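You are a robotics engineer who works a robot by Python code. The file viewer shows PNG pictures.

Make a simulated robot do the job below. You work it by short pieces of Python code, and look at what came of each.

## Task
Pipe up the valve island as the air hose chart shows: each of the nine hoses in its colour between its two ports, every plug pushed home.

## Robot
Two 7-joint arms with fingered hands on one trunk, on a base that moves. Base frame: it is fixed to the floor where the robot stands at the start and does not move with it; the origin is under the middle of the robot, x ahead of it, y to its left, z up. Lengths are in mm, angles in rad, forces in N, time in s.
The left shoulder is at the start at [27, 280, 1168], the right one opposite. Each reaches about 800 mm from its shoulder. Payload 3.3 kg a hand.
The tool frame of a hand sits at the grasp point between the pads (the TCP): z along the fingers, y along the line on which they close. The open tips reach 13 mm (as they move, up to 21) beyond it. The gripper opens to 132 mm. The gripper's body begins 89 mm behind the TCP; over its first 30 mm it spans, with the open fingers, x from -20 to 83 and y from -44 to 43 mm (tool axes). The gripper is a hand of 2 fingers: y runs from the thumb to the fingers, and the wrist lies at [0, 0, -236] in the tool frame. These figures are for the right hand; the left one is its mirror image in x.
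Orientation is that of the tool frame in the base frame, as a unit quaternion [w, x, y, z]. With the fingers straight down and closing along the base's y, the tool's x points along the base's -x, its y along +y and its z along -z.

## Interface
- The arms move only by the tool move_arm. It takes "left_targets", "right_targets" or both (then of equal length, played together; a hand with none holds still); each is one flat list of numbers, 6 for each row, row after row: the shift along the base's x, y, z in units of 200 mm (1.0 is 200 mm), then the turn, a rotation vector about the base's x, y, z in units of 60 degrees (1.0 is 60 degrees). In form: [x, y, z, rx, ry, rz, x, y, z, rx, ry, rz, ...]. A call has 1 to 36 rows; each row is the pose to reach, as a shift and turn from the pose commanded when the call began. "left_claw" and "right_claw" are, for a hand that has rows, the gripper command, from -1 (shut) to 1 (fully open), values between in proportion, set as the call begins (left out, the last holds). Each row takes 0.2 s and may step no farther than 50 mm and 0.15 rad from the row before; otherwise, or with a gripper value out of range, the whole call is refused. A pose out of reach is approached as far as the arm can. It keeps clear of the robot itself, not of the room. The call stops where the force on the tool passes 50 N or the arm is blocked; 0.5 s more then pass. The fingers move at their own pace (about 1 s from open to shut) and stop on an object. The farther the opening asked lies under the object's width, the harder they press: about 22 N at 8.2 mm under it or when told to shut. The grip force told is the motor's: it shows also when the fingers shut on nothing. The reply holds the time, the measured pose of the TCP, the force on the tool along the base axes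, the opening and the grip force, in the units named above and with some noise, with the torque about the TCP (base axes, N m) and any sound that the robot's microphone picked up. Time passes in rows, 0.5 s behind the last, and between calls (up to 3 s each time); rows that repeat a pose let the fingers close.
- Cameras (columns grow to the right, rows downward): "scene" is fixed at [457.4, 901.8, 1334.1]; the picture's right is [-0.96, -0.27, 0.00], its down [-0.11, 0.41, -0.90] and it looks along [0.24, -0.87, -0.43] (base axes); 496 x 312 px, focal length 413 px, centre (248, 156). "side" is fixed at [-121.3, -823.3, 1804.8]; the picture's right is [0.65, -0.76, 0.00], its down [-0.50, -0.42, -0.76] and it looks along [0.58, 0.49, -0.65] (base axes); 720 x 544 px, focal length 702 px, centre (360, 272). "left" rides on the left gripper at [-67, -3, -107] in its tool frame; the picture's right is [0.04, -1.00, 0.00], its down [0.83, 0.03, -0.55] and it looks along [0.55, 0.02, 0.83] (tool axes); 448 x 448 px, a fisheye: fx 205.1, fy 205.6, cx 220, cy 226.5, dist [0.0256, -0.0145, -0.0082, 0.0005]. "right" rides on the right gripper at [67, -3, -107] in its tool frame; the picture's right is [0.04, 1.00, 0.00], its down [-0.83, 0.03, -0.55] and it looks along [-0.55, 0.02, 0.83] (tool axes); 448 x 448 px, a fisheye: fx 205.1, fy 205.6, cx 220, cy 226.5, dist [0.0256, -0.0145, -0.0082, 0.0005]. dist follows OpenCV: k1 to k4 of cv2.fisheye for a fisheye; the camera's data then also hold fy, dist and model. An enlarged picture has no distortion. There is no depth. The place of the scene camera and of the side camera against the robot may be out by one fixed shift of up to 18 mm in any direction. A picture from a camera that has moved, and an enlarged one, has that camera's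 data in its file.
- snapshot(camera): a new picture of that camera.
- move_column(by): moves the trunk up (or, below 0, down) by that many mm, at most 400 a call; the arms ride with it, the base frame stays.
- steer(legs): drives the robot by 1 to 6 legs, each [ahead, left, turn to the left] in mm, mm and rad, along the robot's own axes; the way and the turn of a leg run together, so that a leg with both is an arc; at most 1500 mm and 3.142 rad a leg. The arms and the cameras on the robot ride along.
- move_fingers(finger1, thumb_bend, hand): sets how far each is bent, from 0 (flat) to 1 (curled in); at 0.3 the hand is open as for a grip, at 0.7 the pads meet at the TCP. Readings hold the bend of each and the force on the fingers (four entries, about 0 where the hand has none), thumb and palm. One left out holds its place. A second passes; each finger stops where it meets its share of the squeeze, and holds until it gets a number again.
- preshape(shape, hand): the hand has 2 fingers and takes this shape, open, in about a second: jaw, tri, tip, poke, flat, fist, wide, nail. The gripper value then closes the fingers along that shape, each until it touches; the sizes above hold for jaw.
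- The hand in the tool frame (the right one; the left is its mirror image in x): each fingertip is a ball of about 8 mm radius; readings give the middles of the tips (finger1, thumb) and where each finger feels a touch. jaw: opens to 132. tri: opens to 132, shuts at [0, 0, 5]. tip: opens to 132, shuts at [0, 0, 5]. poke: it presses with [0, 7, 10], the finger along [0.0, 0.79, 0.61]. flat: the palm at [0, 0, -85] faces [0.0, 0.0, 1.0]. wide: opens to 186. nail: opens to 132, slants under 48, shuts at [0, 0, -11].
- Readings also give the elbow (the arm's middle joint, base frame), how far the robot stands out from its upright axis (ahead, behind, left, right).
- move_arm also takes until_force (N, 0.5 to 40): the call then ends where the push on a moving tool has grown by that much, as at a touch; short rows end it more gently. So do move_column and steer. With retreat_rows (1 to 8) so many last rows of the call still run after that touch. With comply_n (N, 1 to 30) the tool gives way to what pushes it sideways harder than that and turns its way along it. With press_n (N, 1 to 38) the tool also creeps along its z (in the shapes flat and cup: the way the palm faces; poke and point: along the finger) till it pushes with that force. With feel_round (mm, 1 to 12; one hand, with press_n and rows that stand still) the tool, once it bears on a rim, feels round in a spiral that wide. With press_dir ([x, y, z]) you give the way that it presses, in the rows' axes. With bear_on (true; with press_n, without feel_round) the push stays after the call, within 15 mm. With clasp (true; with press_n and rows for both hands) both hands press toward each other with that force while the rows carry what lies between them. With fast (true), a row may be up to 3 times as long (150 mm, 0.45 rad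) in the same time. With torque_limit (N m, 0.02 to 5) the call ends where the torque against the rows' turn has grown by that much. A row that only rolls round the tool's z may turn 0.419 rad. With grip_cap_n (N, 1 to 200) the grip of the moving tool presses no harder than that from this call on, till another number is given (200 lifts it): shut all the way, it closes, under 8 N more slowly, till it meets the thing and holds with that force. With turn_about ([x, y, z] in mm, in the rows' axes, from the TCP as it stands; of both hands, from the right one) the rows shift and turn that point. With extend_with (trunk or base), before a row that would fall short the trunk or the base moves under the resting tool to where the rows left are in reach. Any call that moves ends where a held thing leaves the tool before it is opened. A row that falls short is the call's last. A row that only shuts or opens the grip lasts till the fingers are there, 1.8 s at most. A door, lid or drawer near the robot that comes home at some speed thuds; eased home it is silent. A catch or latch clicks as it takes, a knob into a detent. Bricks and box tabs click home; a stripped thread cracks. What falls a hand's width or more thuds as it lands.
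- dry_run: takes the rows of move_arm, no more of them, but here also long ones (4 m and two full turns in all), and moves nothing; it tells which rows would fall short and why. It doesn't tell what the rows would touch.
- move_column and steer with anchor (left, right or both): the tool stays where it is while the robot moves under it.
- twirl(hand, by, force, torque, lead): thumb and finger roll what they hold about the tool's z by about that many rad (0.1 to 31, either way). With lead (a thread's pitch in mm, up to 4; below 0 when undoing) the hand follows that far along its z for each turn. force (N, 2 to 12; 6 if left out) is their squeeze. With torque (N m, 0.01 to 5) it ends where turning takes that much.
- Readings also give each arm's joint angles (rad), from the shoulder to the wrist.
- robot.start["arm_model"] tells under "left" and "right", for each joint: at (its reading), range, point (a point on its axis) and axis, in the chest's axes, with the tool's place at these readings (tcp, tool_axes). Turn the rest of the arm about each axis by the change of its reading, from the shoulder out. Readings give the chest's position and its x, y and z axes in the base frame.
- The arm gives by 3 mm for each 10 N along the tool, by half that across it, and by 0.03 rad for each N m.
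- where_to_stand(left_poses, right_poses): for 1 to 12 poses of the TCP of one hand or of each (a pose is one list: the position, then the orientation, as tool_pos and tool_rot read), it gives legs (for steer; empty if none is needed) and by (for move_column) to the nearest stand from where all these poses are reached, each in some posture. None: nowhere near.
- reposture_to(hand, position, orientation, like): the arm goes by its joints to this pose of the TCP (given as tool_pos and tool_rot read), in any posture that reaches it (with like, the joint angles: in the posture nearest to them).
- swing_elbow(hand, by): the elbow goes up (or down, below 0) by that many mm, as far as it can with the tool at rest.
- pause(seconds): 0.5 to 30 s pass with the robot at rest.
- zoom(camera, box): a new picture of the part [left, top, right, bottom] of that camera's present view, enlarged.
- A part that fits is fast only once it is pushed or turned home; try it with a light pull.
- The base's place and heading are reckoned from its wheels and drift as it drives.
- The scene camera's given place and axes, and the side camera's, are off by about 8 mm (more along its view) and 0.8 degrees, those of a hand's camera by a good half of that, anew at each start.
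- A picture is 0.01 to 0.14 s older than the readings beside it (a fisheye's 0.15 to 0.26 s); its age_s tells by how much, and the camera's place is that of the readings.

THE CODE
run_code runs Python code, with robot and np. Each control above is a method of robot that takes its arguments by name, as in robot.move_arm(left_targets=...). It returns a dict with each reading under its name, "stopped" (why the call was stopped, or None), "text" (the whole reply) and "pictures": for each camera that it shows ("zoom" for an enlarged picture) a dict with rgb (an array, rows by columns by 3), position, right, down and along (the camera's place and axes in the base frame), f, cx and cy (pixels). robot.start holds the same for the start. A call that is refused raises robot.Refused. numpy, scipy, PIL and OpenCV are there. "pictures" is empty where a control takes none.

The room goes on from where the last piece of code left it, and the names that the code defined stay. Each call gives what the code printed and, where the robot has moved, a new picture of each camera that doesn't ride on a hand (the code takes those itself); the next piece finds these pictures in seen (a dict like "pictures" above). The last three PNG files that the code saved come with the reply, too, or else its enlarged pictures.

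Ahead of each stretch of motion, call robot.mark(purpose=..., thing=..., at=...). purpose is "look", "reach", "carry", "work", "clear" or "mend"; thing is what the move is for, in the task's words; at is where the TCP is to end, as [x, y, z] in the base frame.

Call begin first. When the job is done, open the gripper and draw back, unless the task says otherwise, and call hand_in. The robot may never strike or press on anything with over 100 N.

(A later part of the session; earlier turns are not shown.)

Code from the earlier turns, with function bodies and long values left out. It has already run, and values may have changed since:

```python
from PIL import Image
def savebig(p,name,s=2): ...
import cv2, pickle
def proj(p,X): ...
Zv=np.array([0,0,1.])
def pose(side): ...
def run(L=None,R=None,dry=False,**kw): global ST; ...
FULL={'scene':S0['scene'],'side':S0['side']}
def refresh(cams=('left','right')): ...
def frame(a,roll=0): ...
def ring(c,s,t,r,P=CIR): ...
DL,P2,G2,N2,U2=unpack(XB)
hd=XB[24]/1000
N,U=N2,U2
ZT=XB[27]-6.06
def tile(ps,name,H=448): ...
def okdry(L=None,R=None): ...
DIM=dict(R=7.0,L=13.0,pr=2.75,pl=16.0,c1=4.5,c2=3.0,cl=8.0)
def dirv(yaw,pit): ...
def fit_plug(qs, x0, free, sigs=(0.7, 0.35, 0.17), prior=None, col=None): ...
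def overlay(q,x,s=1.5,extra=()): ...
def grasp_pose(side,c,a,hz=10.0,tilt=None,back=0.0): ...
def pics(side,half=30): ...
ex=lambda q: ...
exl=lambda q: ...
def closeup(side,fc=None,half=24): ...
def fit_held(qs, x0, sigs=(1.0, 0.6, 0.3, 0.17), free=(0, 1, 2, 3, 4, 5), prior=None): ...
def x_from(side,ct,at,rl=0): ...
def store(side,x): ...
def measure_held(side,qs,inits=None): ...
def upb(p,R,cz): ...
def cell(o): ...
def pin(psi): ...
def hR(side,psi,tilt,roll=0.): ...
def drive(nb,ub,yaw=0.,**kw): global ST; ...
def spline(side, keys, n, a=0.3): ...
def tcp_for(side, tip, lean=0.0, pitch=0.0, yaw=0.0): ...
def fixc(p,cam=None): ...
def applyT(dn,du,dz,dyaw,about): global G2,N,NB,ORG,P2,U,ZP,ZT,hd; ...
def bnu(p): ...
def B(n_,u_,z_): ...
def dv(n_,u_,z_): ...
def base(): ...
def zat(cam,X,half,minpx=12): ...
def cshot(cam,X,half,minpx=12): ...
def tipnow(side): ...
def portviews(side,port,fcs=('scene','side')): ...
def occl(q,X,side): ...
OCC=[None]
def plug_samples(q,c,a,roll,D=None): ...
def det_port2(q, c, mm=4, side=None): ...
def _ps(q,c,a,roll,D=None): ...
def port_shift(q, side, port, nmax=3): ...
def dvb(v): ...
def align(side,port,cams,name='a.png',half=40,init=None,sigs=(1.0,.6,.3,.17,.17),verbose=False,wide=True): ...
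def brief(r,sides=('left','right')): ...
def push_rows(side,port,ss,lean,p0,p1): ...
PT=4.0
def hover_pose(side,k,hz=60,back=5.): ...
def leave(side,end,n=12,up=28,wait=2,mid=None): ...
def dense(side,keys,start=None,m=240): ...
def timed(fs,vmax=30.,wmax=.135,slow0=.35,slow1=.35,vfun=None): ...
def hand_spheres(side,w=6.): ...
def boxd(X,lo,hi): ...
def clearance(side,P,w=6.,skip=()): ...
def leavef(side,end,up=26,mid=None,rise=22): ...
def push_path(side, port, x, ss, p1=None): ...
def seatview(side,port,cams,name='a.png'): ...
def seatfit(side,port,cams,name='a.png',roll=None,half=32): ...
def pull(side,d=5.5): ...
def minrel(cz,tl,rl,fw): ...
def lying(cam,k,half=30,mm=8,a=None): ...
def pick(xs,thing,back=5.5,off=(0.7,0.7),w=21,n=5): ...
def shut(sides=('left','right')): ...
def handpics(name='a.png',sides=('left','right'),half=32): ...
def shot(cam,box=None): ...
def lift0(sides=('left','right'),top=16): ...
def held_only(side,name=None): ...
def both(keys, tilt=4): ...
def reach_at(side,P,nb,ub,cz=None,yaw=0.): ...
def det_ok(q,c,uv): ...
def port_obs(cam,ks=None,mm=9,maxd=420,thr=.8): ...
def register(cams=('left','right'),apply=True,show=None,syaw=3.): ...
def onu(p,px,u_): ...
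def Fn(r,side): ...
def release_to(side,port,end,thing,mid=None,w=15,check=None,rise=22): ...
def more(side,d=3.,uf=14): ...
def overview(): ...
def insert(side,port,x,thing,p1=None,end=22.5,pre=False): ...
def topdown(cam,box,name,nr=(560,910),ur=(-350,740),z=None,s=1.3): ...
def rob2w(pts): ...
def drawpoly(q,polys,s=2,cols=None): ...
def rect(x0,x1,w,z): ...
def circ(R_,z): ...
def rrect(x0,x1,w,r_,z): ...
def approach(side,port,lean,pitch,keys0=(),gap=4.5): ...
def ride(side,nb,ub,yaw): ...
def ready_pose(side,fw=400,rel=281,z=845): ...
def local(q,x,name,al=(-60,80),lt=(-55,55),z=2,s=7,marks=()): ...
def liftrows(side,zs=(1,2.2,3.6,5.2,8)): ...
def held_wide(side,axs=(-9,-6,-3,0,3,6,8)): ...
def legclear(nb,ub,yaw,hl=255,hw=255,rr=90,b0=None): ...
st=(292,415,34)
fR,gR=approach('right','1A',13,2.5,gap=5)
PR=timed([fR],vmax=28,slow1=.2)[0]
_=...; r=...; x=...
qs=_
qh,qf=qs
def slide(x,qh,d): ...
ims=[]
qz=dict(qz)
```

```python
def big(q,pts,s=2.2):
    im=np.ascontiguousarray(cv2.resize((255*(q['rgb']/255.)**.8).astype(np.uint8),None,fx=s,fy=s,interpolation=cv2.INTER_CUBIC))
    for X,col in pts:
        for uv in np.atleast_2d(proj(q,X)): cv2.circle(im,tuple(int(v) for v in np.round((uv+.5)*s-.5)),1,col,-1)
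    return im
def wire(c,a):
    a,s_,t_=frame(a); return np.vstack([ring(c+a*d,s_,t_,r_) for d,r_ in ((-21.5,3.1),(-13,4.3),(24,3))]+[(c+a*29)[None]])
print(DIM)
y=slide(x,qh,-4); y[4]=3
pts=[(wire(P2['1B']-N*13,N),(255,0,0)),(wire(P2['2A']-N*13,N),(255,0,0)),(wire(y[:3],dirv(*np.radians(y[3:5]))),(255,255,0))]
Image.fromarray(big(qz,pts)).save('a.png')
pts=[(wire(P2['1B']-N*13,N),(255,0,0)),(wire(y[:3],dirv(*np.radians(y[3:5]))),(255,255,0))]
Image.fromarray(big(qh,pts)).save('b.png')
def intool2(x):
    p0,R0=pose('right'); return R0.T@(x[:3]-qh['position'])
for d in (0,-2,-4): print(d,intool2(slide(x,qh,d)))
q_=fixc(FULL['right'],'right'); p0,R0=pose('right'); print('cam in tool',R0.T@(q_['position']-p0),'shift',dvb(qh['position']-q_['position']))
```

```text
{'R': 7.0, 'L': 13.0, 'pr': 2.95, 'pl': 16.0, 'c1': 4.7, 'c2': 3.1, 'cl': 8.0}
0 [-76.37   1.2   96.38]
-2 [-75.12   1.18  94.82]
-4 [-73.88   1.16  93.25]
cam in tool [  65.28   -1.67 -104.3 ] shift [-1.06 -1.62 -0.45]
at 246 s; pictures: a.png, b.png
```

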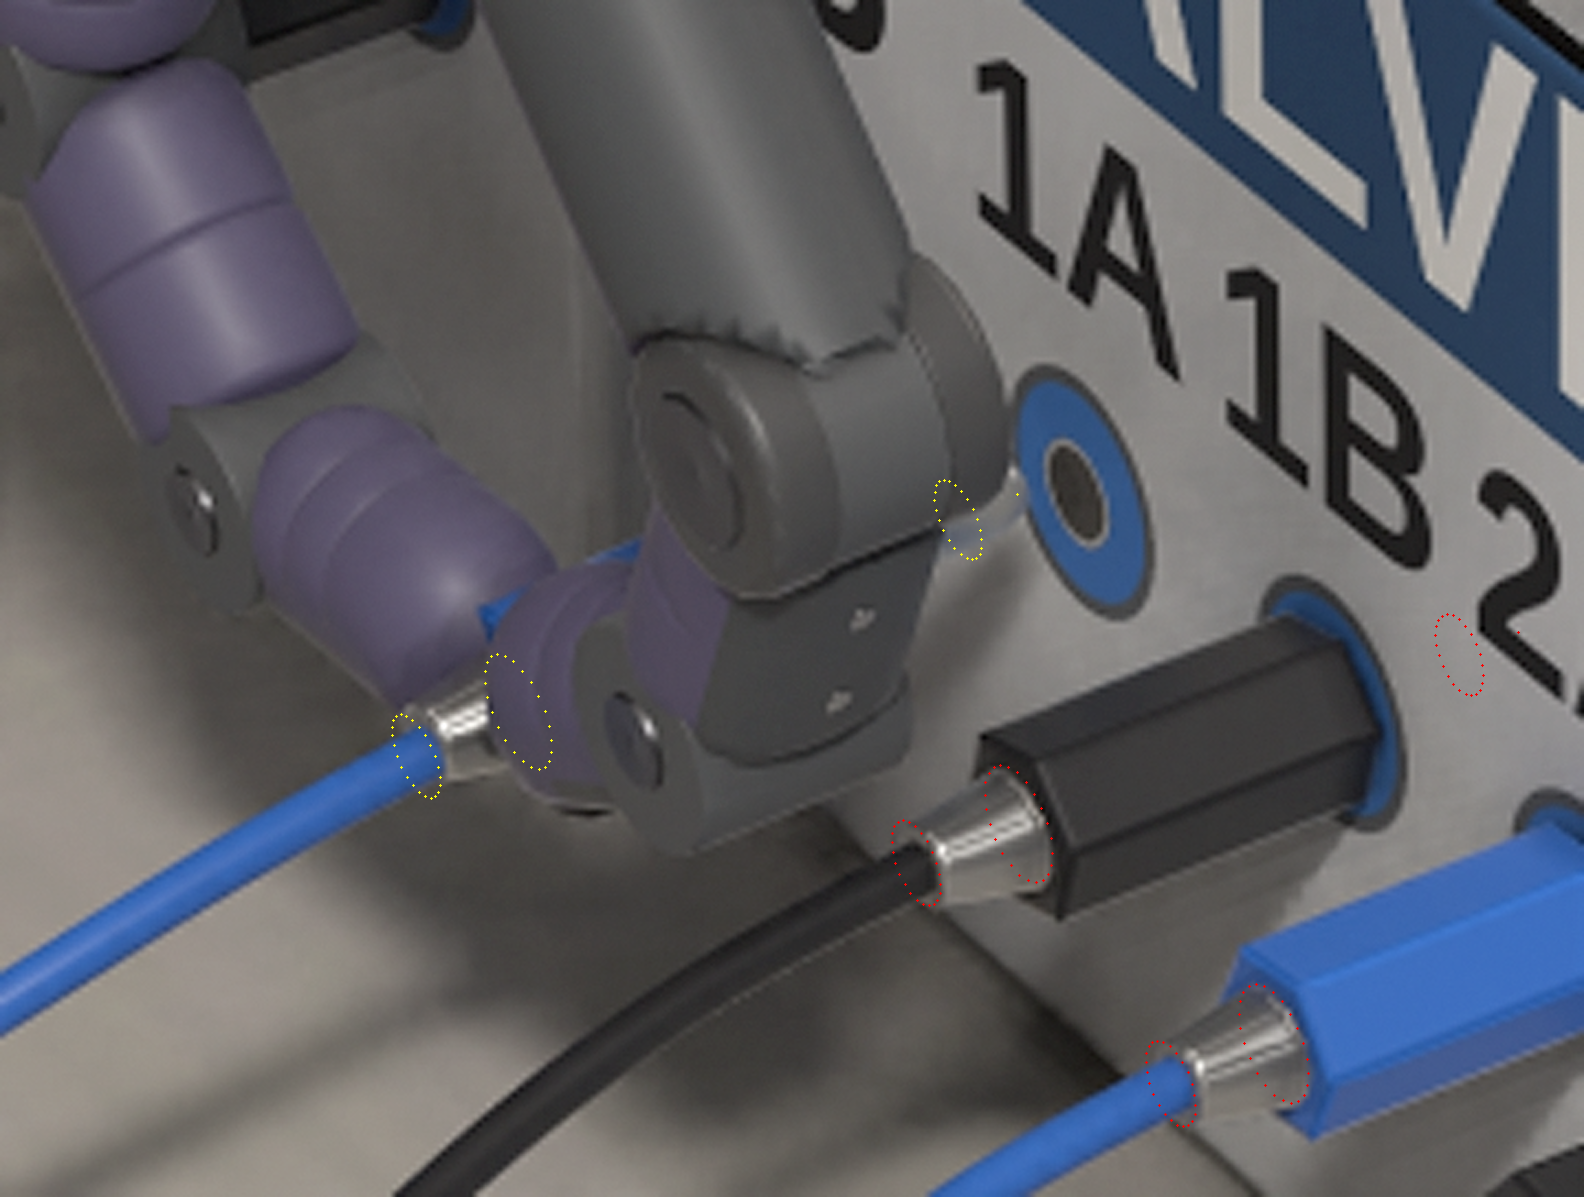

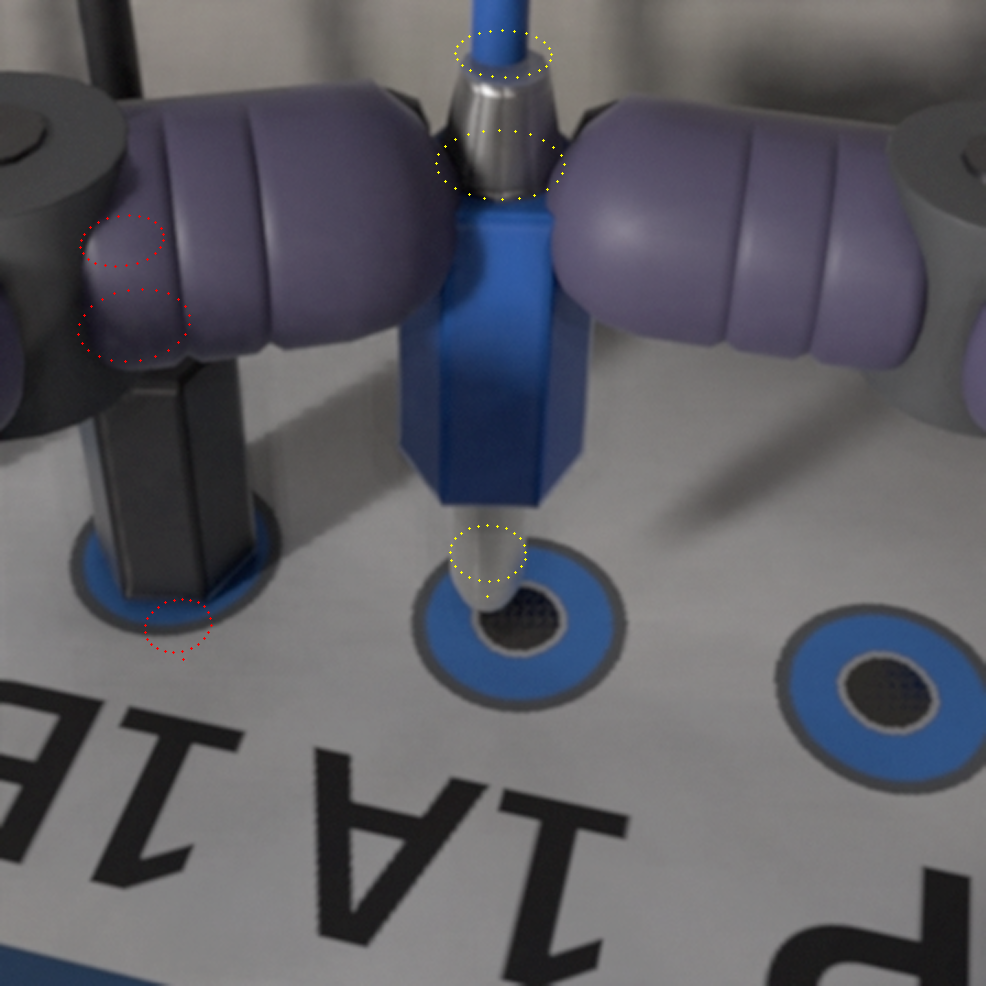

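```python
y=slide(x,qh,-3.9); y[4]=3
P=push_path('right','1A',y,[-4.5,-2.5],None); P[0]=((pose('right')[0]+P[1][0])/2,P[0][1])
robot.mark(purpose='work',thing='blue hose plug into 1A',at=[float(v) for v in P[-1][0]+N*18])
r=run(None,P); brief(r,('right',))
y2=y.copy(); y2[:3]=P2['1A']+N*-2.5-29*dirv(hd,np.radians(3)); y2[3]=np.degrees(hd)
x,qs=align('right','1A',['right','side'],'a.png',half=30,init=y2,wide=False)
```

```text
t 247.0 stopped None
right nuz [866.18 424.67 799.2 ] F [0.63 0.7  0.1 ] T [0.03, -0.01, 0.02] w 7.3 g 22.1 ff [17.9 17.8  0. ] q [ 1.87  0.2  -2.4   1.14 -1.18  0.47  1.51]
  > stops so far: 1
[('right', [('1A', [2.51, 1.06], 0.71)]), ('side', [('1A', [0.24, 0.31], 0.59)])]
    0.392 tip-port [0.29 0.2  1.61] yaw 1.5 pitch 9.1
    0.389 tip-port [-3.26 -0.05  0.87] yaw -0.6 pitch 3.4
    0.385 tip-port [-3.21 -0.06  0.88] yaw -0.7 pitch 3.5
right in tool: centre [-10.41  -3.03  -8.72] ahead 10.4 rel tilt -6.3 rel yaw 0.2 roll 0.1 tip [-39.23  -2.95 -11.91]
at 247 s; pictures: scene, side, a.png
```

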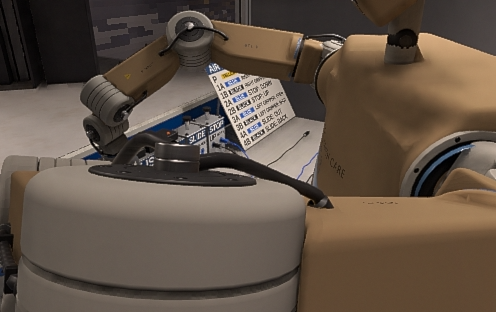

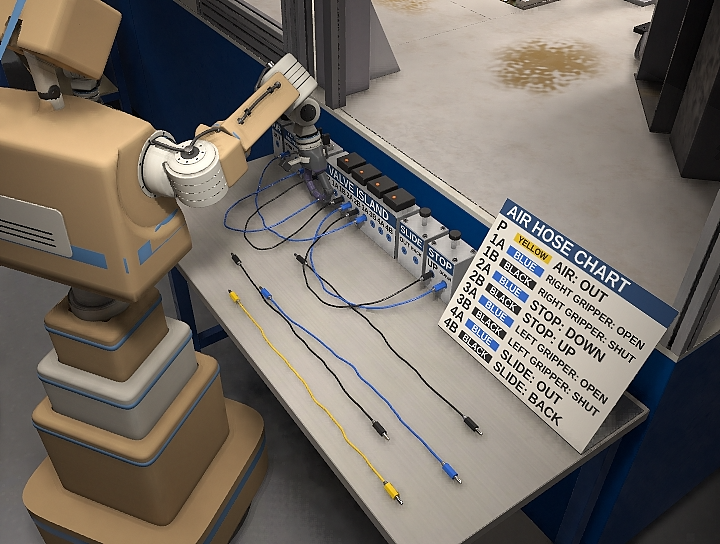

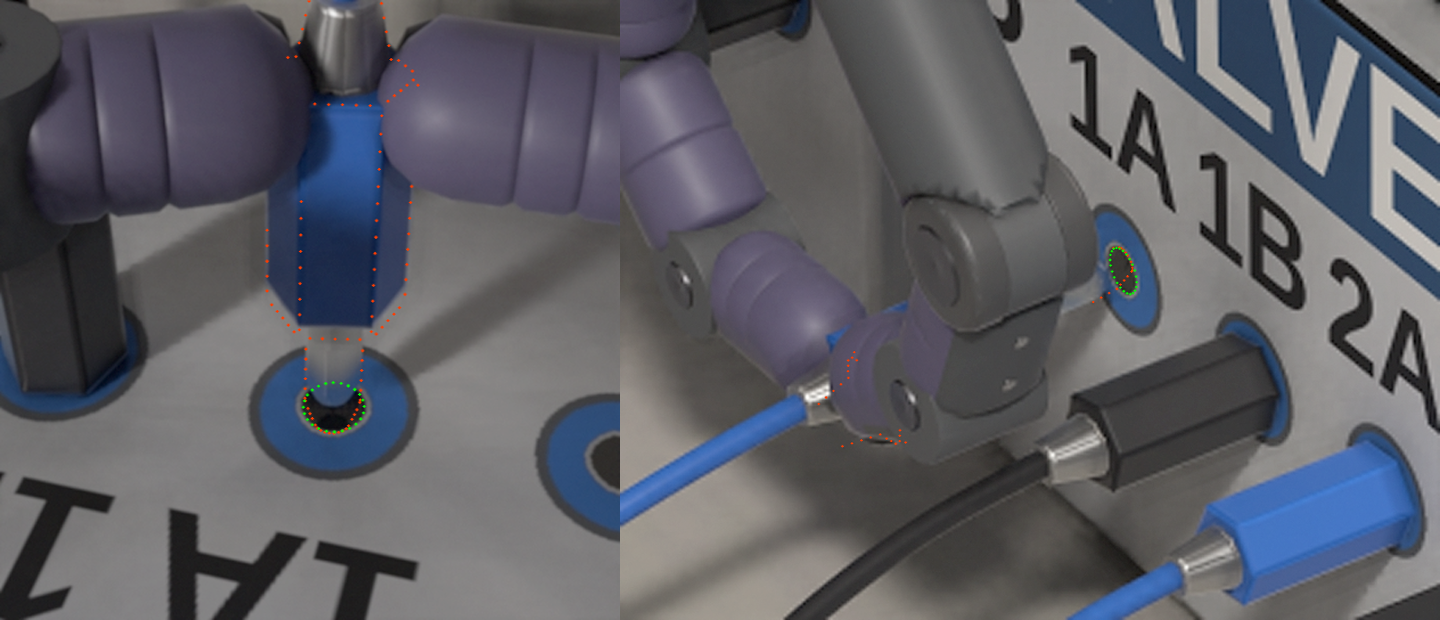

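```python
qh,qf=qs; OCC[0]='right'
y0=y2.copy(); y0[:3]=P2['1A']+dv(-3.26,-0.05,0.87)-29*dirv(hd,np.radians(3)); y0[4]=3; y0[3]=np.degrees(hd)-.3
y,sc=fit_plug([qh,qf],y0,[0,1,2,3,5],sigs=(.3,.17)); OCC[0]=None
print(sc,dvb(y[:3]+29*dirv(*np.radians(y[3:5]))-P2['1A']),y[3]-np.degrees(hd),y[4])
qz=dict(zat('side',P2['1A']-N*24,26,8)); qz['position']=qf['position']
pts=[(wire(P2['1B']-N*13,N),(255,0,0)),(wire(P2['2A']-N*13,N),(255,0,0)),(wire(y[:3],dirv(*np.radians(y[3:5]))),(255,255,0))]
Image.fromarray(big(qz,pts)).save('a.png'); tile([overlay(qh,y,extra=[ring(P2['1A'],U,Zv,3.3)])],'b.png',700)
```

```text
0.3833456784408561 [-3.27 -0.05  0.8 ] -0.49908957898926687 3.0
at 247 s; pictures: a.png, b.png
```

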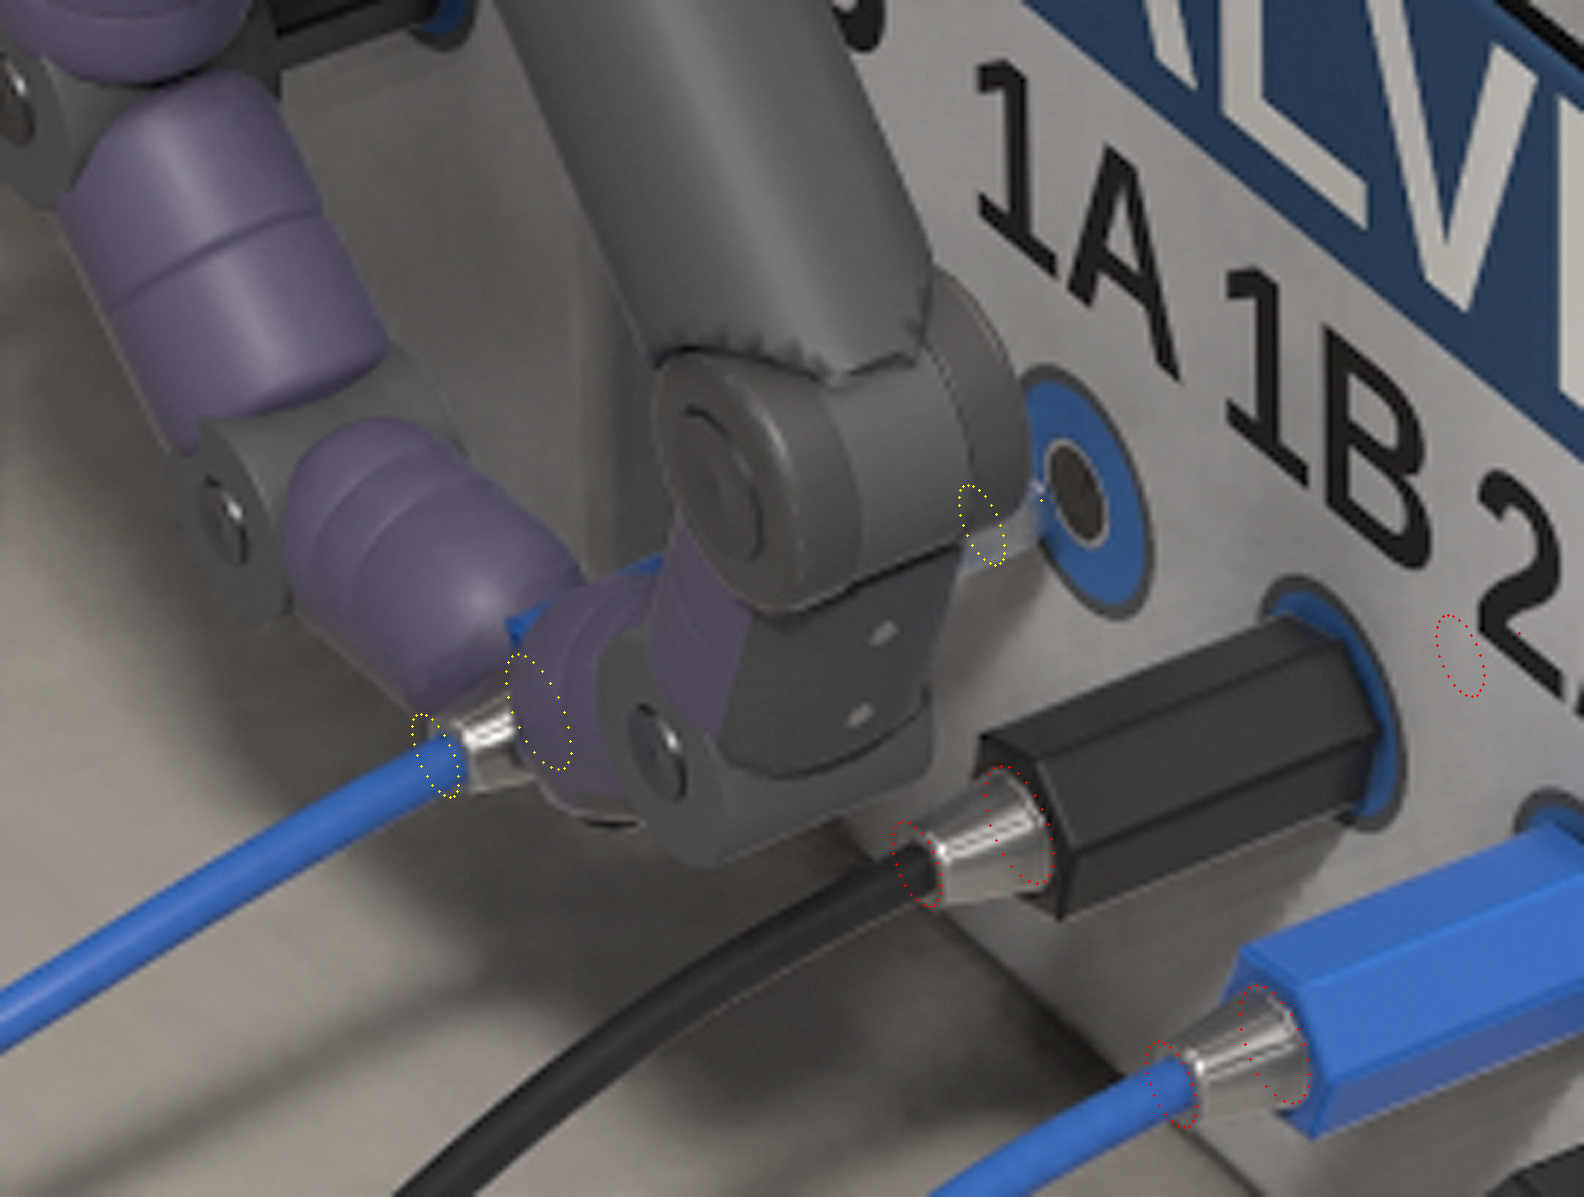

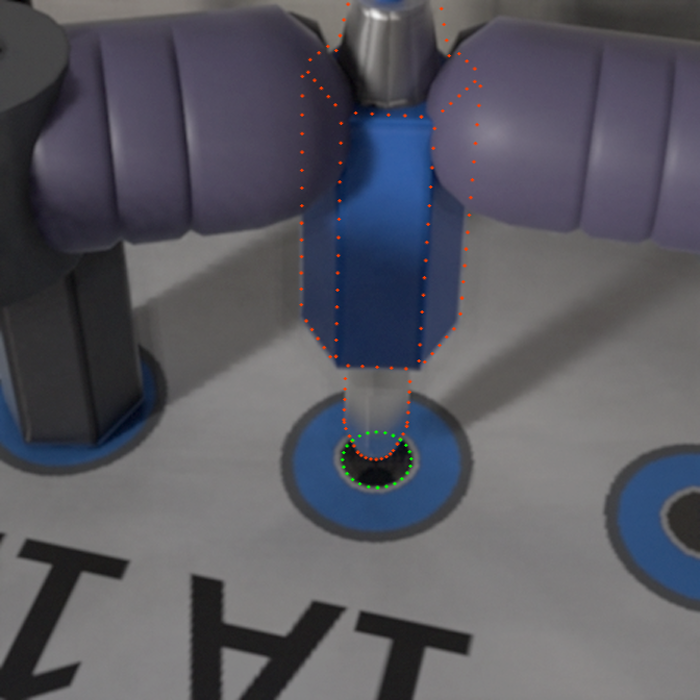

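```python
y=slide(y,qh,0.4); store('right',y)
r=insert('right','1A',y,'blue hose plug into 1A',pre=False); print(r.get('snap'),r.get('pull'))
seatview('right','1A',['right','side'])
```

```text
right in tool: centre [ -6.89  -2.87 -10.99] ahead 6.9 rel tilt 0.1 rel yaw -0.4 roll 2.1 tip [-35.89  -3.06 -10.93]
{'box': (0.1, 1), 'valve': (12.6, 1), 'knob': (20.3, 1), 'plug': (0.5, 0)}
t 247.9 stopped None
right nuz [872.4  423.64 799.3 ] F [-1.22 -0.45 -0.5 ] T [-0.03, 0.0, 0.0] w 7.3 g 22.4 ff [17.9 18.2  0. ] q [ 1.86  0.19 -2.42  1.09 -1.18  0.5   1.47]
  > stops so far: 1
t 249.5 stopped None
right nuz [886.04 425.05 799.8 ] F [-15.66  -0.53   2.1 ] T [0.01, -0.08, 0.02] w 7.0 g 21.9 ff [19.6 21.   0. ] q [ 1.81  0.15 -2.43  0.93 -1.22  0.55  1.35]
  > heard: snap
  > stops so far: 1
t 250.4 stopped None
right nuz [885.66 424.94 799.9 ] F [3.3  0.45 1.48] T [0.02, 0.04, -0.02] w 7.0 g 21.8 ff [20.4 19.5  0.1] q [ 1.82  0.17 -2.41  0.98 -1.22  0.51  1.38]
  > stops so far: 1
True 3.304640667021256
at 250 s; pictures: scene, side, a.png
```

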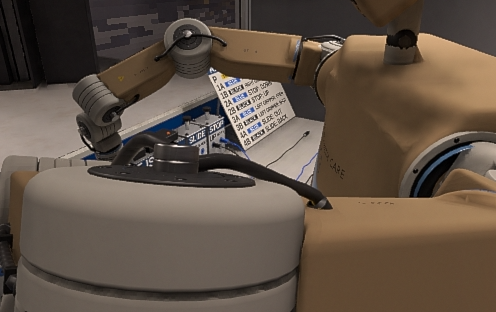

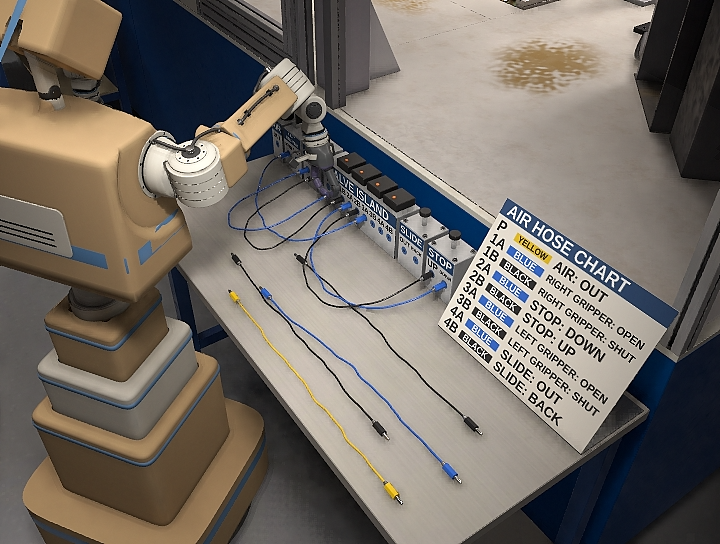

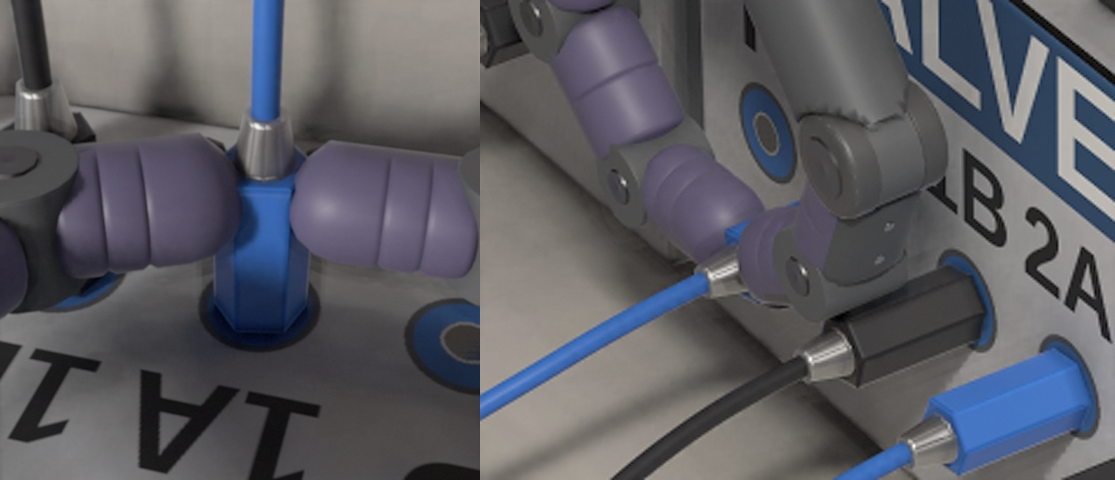

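```python
e=ready_pose('right',fw=392,z=862); print(bnu(e[0]))
r=release_to('right','1A',e,'blue hose plug in 1A',w=15.5,rise=10)
refresh(); im=topdown('side',[220,180,420,340],'a.png',nr=(520,860),ur=(20,480),s=2.6)
im=topdown('side',None,'b.png',nr=(500,910))
tile([FULL['right']],'c.png',800)
```

```text
[782.46 401.82 862.  ]
12 {'box': (0.1, 1), 'valve': (12.5, 1), 'knob': (20.3, 1), 'plug': (-0.8, 1)}
t 253.9 stopped None
right nuz [781.07 399.67 862.2 ] F [ 0.32  0.71 -0.3 ] T [0.02, 0.03, -0.02] w 14.7 g 0.0 ff [0.  0.1 0. ] q [ 2.08  0.58 -2.1   1.89 -1.26  0.26  2.82]
  > stops so far: 1
at 254 s; pictures: scene, side, a.png, b.png, c.png
```

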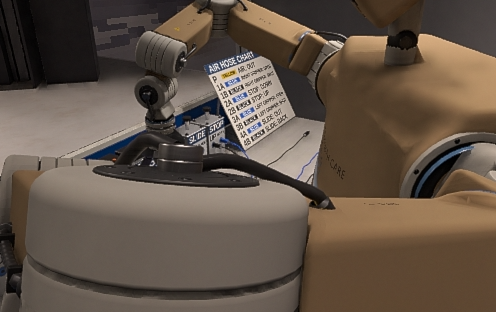

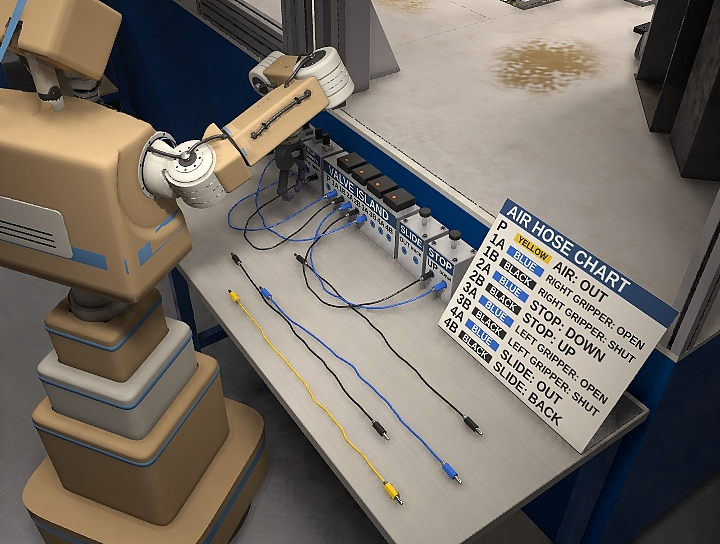

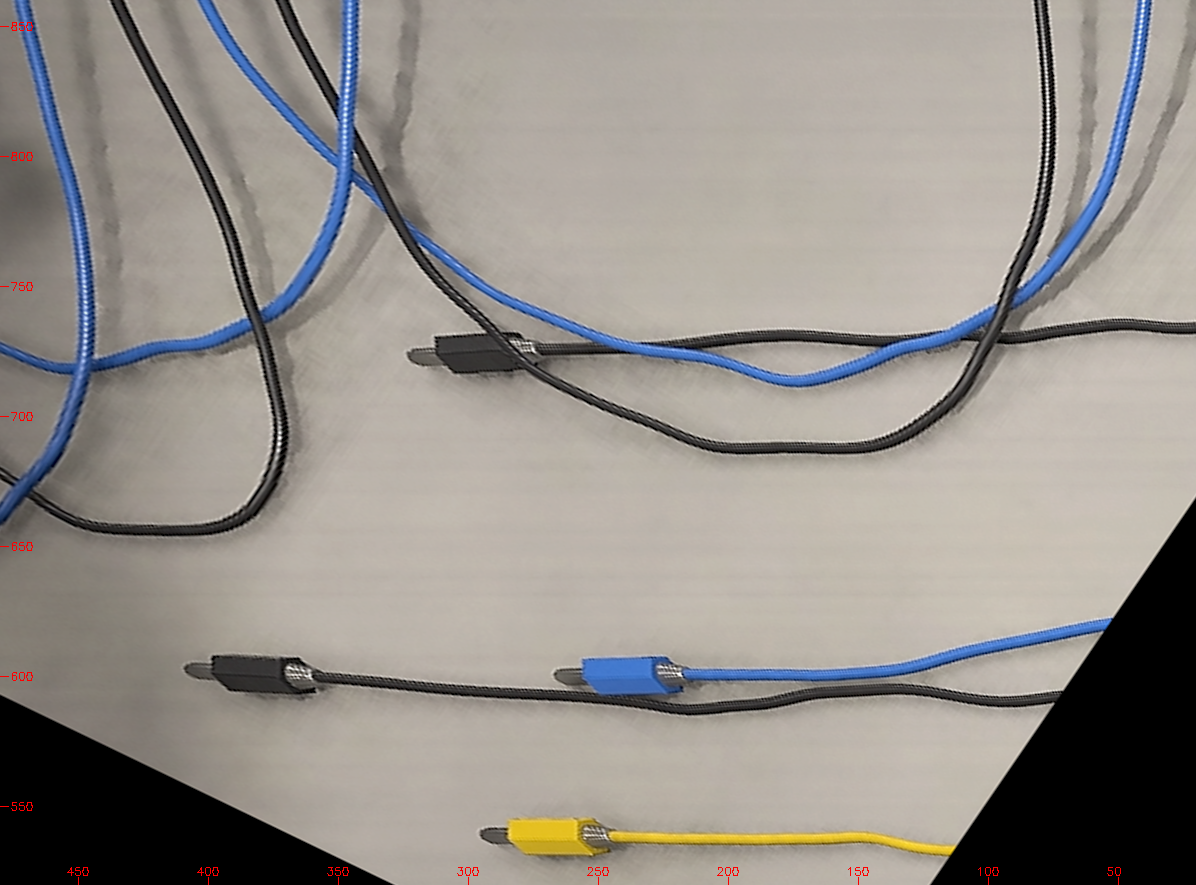

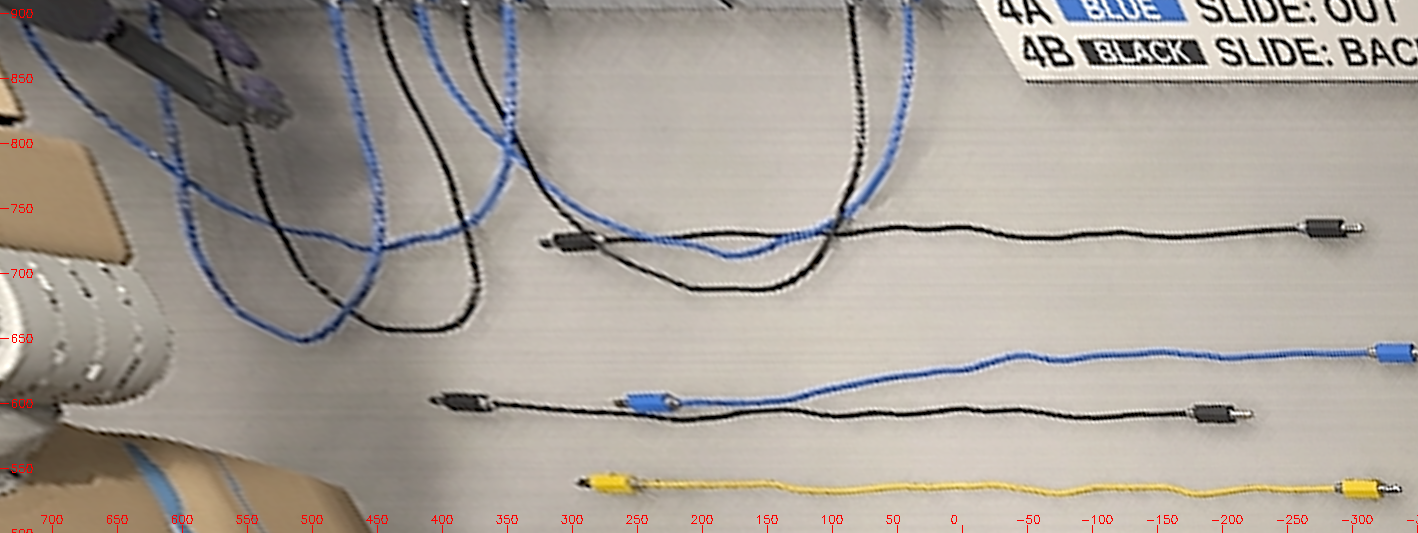

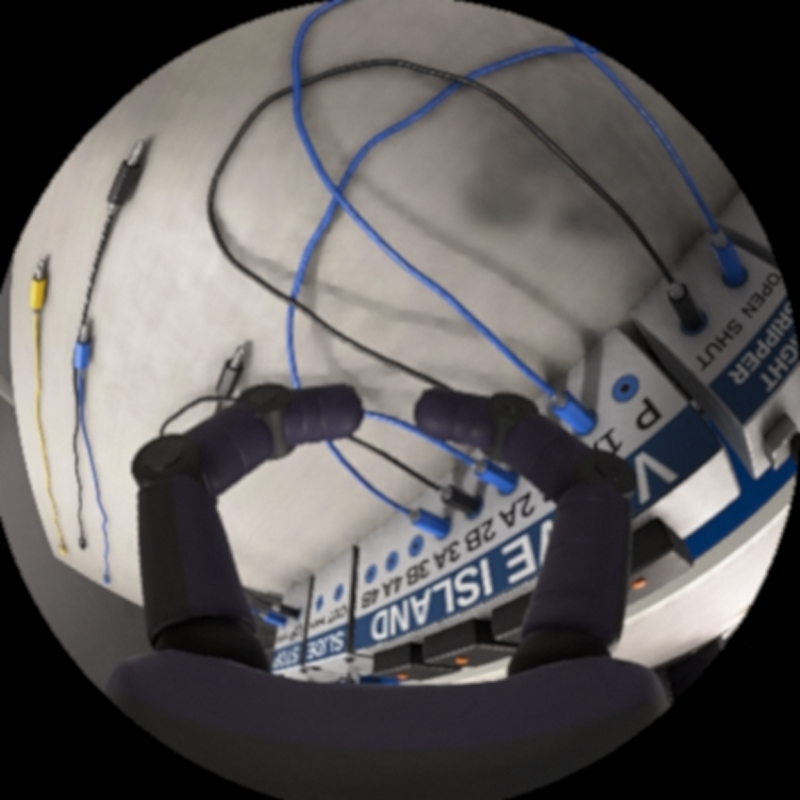

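```python
st=(324,12,0); print(legclear(*st))
for t in (.25,.5,.75):
    pass
robot.mark(purpose='reach',thing='black hose for 3B',at=[float(v) for v in ride('left',*st)])
r=drive(*st); brief(r); print(base())
ob=register(show='a.png',syaw=8.); print(base())
G2['4L']=B(724,291,ZT+6.1); G2['7L']=B(600,235,ZT+6.1)
refresh(); tile([FULL['left'],FULL['right']],'c.png',700)
xL,qL=lying('left','4L',mm=12,a=U); xR,qR=lying('right','4R',mm=12)
tile([overlay(qL,xL),overlay(qR,xR)],'b.png',520)
```

```text
(np.float64(88.0), np.float64(-2.7))
t 256.5 stopped None
left nuz [725.68 283.23 855.7 ] F [0.1  0.03 0.3 ] T [0.02, 0.02, 0.02] w 15.6 g 0.1 ff [0. 0. 0.] q [ 2.03  0.56 -2.06  1.83 -1.3   0.24  2.79]
right nuz [ 712.75 -282.28  863.  ] F [-0.28  0.96  0.4 ] T [0.0, 0.0, 0.04] w 14.7 g 0.0 ff [0. 0. 0.] q [ 2.08  0.58 -2.1   1.88 -1.26  0.26  2.81]
  > stops so far: 1
(np.float64(324.9), np.float64(5.7), np.float64(-0.47))
no ports seen
(np.float64(324.9), np.float64(5.7), np.float64(-0.47))
4L at [735.33 278.37 768.19] moved [ 11.33 -12.63   0.  ] yaw 92.8 score 0.51
4R at [ 747.56 -292.45  768.15] moved [ 14.88 -10.14   0.  ] yaw -90.3 score 0.44
at 257 s; pictures: scene, side, c.png, b.png
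```

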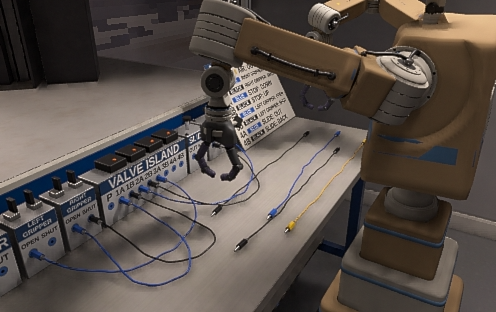

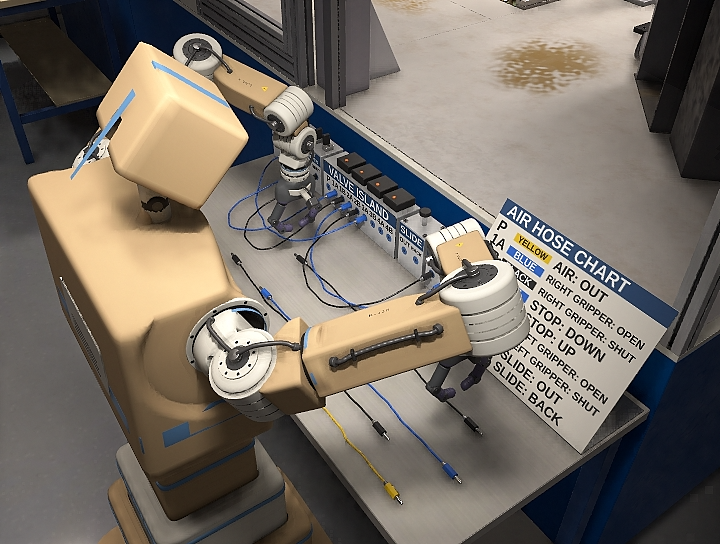

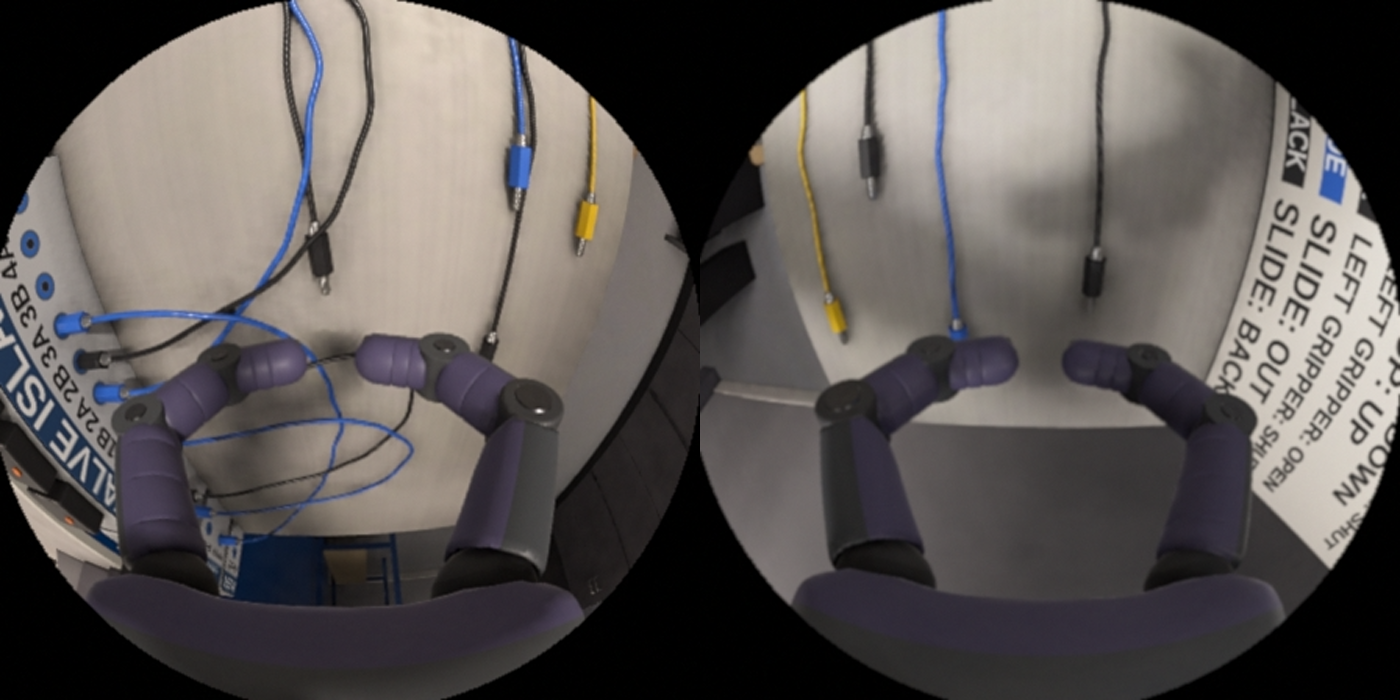

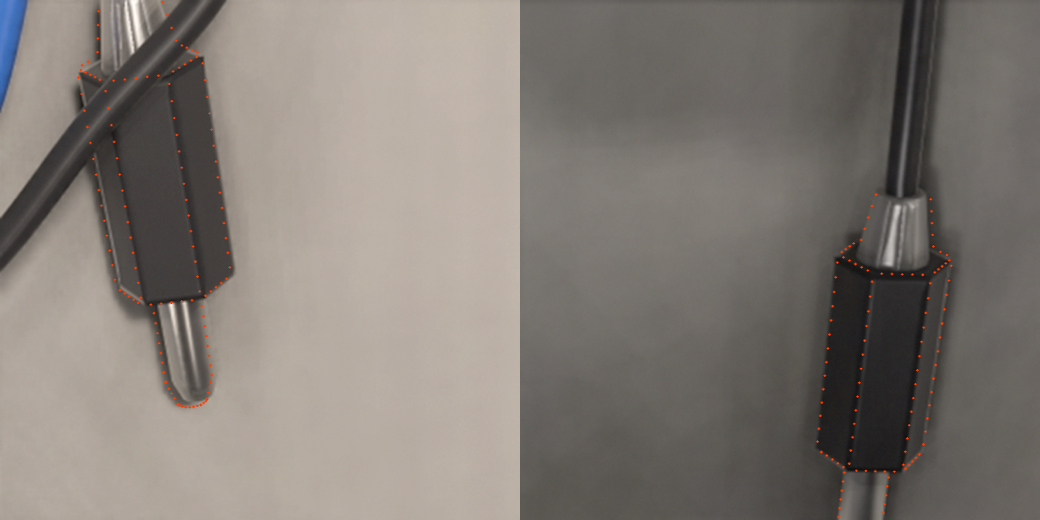

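```python
applyT(13.0,-10.5,0,np.radians(0.2),(xL[:3]+xR[:3])/2); print(base(),bnu(xL[:3]),bnu(xR[:3]))
G2['4L']=xL[:3].copy(); G2['4R']=xR[:3].copy()
aL=dirv(np.radians(xL[3]),0); xL,qL=lying('left','4L',mm=4,a=aL); xR,qR=lying('right','4R',mm=4)
local(zat('left',xL[:3]+U*10+N*15,85),xL,'a.png',al=(-60,80),lt=(-40,80),s=6,marks=[(28,18.5),(-6,18.5),(28,-18.5)])
a=shot('scene',[150,150,270,240]); savebig(a,'b.png')
```

```text
(np.float64(312.0), np.float64(17.7), np.float64(-0.67)) [723.36 288.93 768.19] [ 733.6  -281.92  768.15]
4L at [723.36 288.9  768.19] moved [ 0.   -0.03  0.  ] yaw 93.0 score 0.51
4R at [ 733.57 -281.93  768.15] moved [-0.03 -0.01  0.  ] yaw -90.4 score 0.5
at 257 s; pictures: a.png, b.png
```

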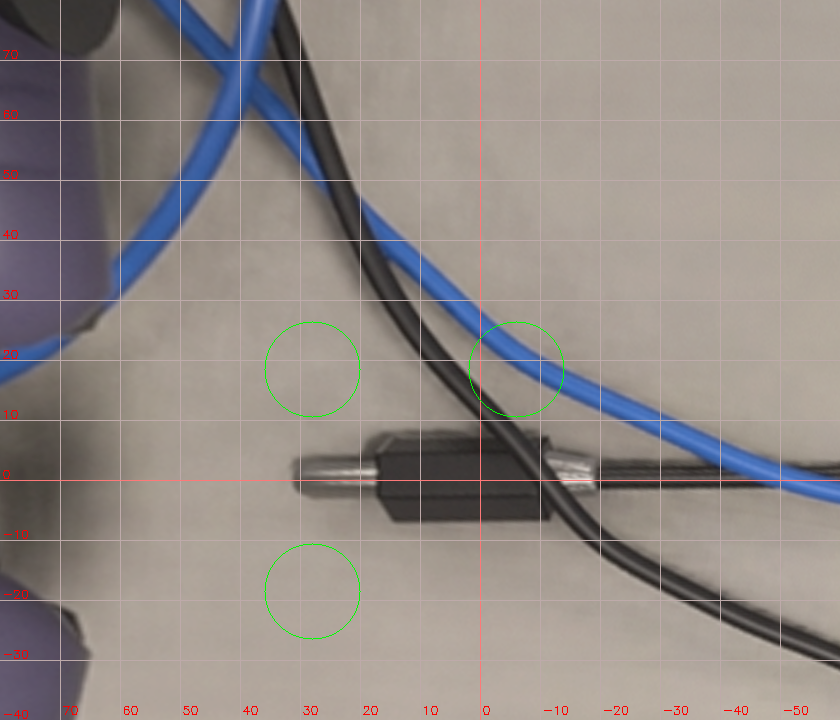

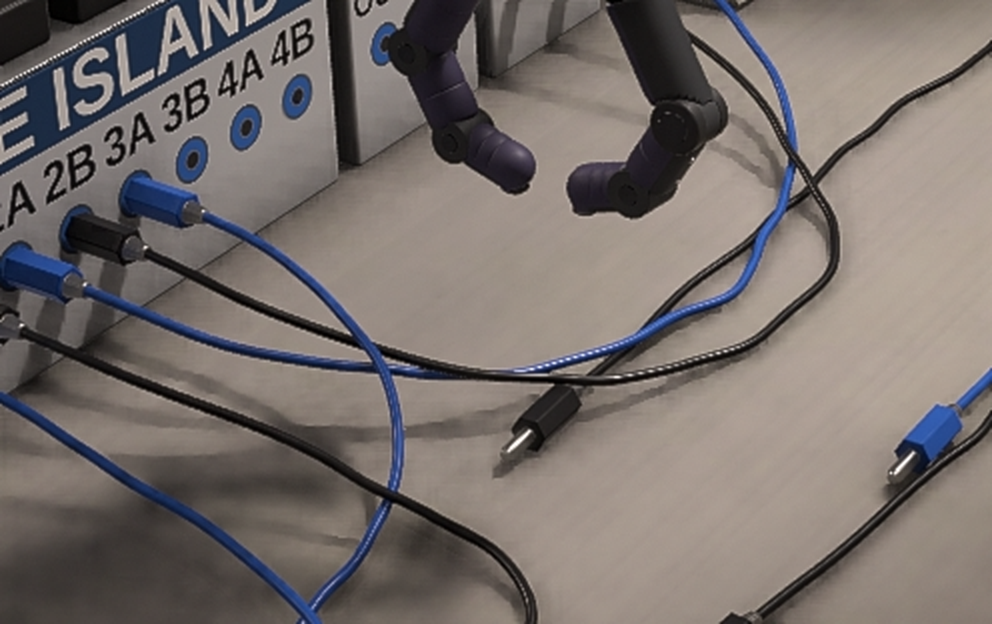

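```python
aL=dirv(np.radians(xL[3]),0); bL=-np.cross(Zv,aL)
xs0=xL.copy(); xs0[:3]=xL[:3]+aL*33
r=pick({'left':xs0,'right':xR},'black hose for 3B',back=6,off=(0,-0.6),w=20.5,n=7)
handpics('b.png',half=45)
g=grasp_pose('left',xL[:3],aL,10.5,tilt=np.radians(PT),back=6); z0=pose('left')[0][2]+0.6
if r is not None and z0<760.5:
    P=[(np.r_[(g[0]+aL*a_+bL*b_)[:2],z0],g[1]) for a_,b_ in [(29,0),(21,0),(12,0),(5,0),(0,-0.3)]]
    if okdry(P):
        r=run(P,until_force=6); brief(r,('left',)); print(dvb(pose('left')[0]-P[-1][0]))
    handpics(half=45)
```

```text
left {}
right {}
left off target [-1.53  0.17  0.28]
right off target [ 0.28 -0.48 -0.82]
t 260.0 stopped None
left nuz [719.47 316.54 757.1 ] F [ 0.15 -0.23  1.2 ] T [-0.03, -0.02, 0.01] w 19.2 g 0.1 ff [1.7 0.6 0. ] q [ 1.78  0.58 -2.15  1.69 -1.14  0.05  2.73]
right nuz [ 733.56 -277.61  757.1 ] F [-0.1  -0.27  2.22] T [0.01, -0.02, 0.0] w 20.5 g 0.0 ff [1.  2.7 0.1] q [ 1.78  0.5  -2.16  1.58 -1.11  0.1   2.64]
  > stops so far: 1
t 261.7 stopped None
left nuz [724.83 283.97 756.5 ] F [0.22 0.69 1.4 ] T [-0.04, -0.05, 0.02] w 21.1 g 0.1 ff [1.5 0.3 0. ] q [ 1.76  0.48 -2.11  1.66 -1.16  0.06  2.78]
  > stops so far: 1
[ 1.51  0.11 -1.2 ]
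at 262 s; pictures: scene, side, b.png, a.png
```

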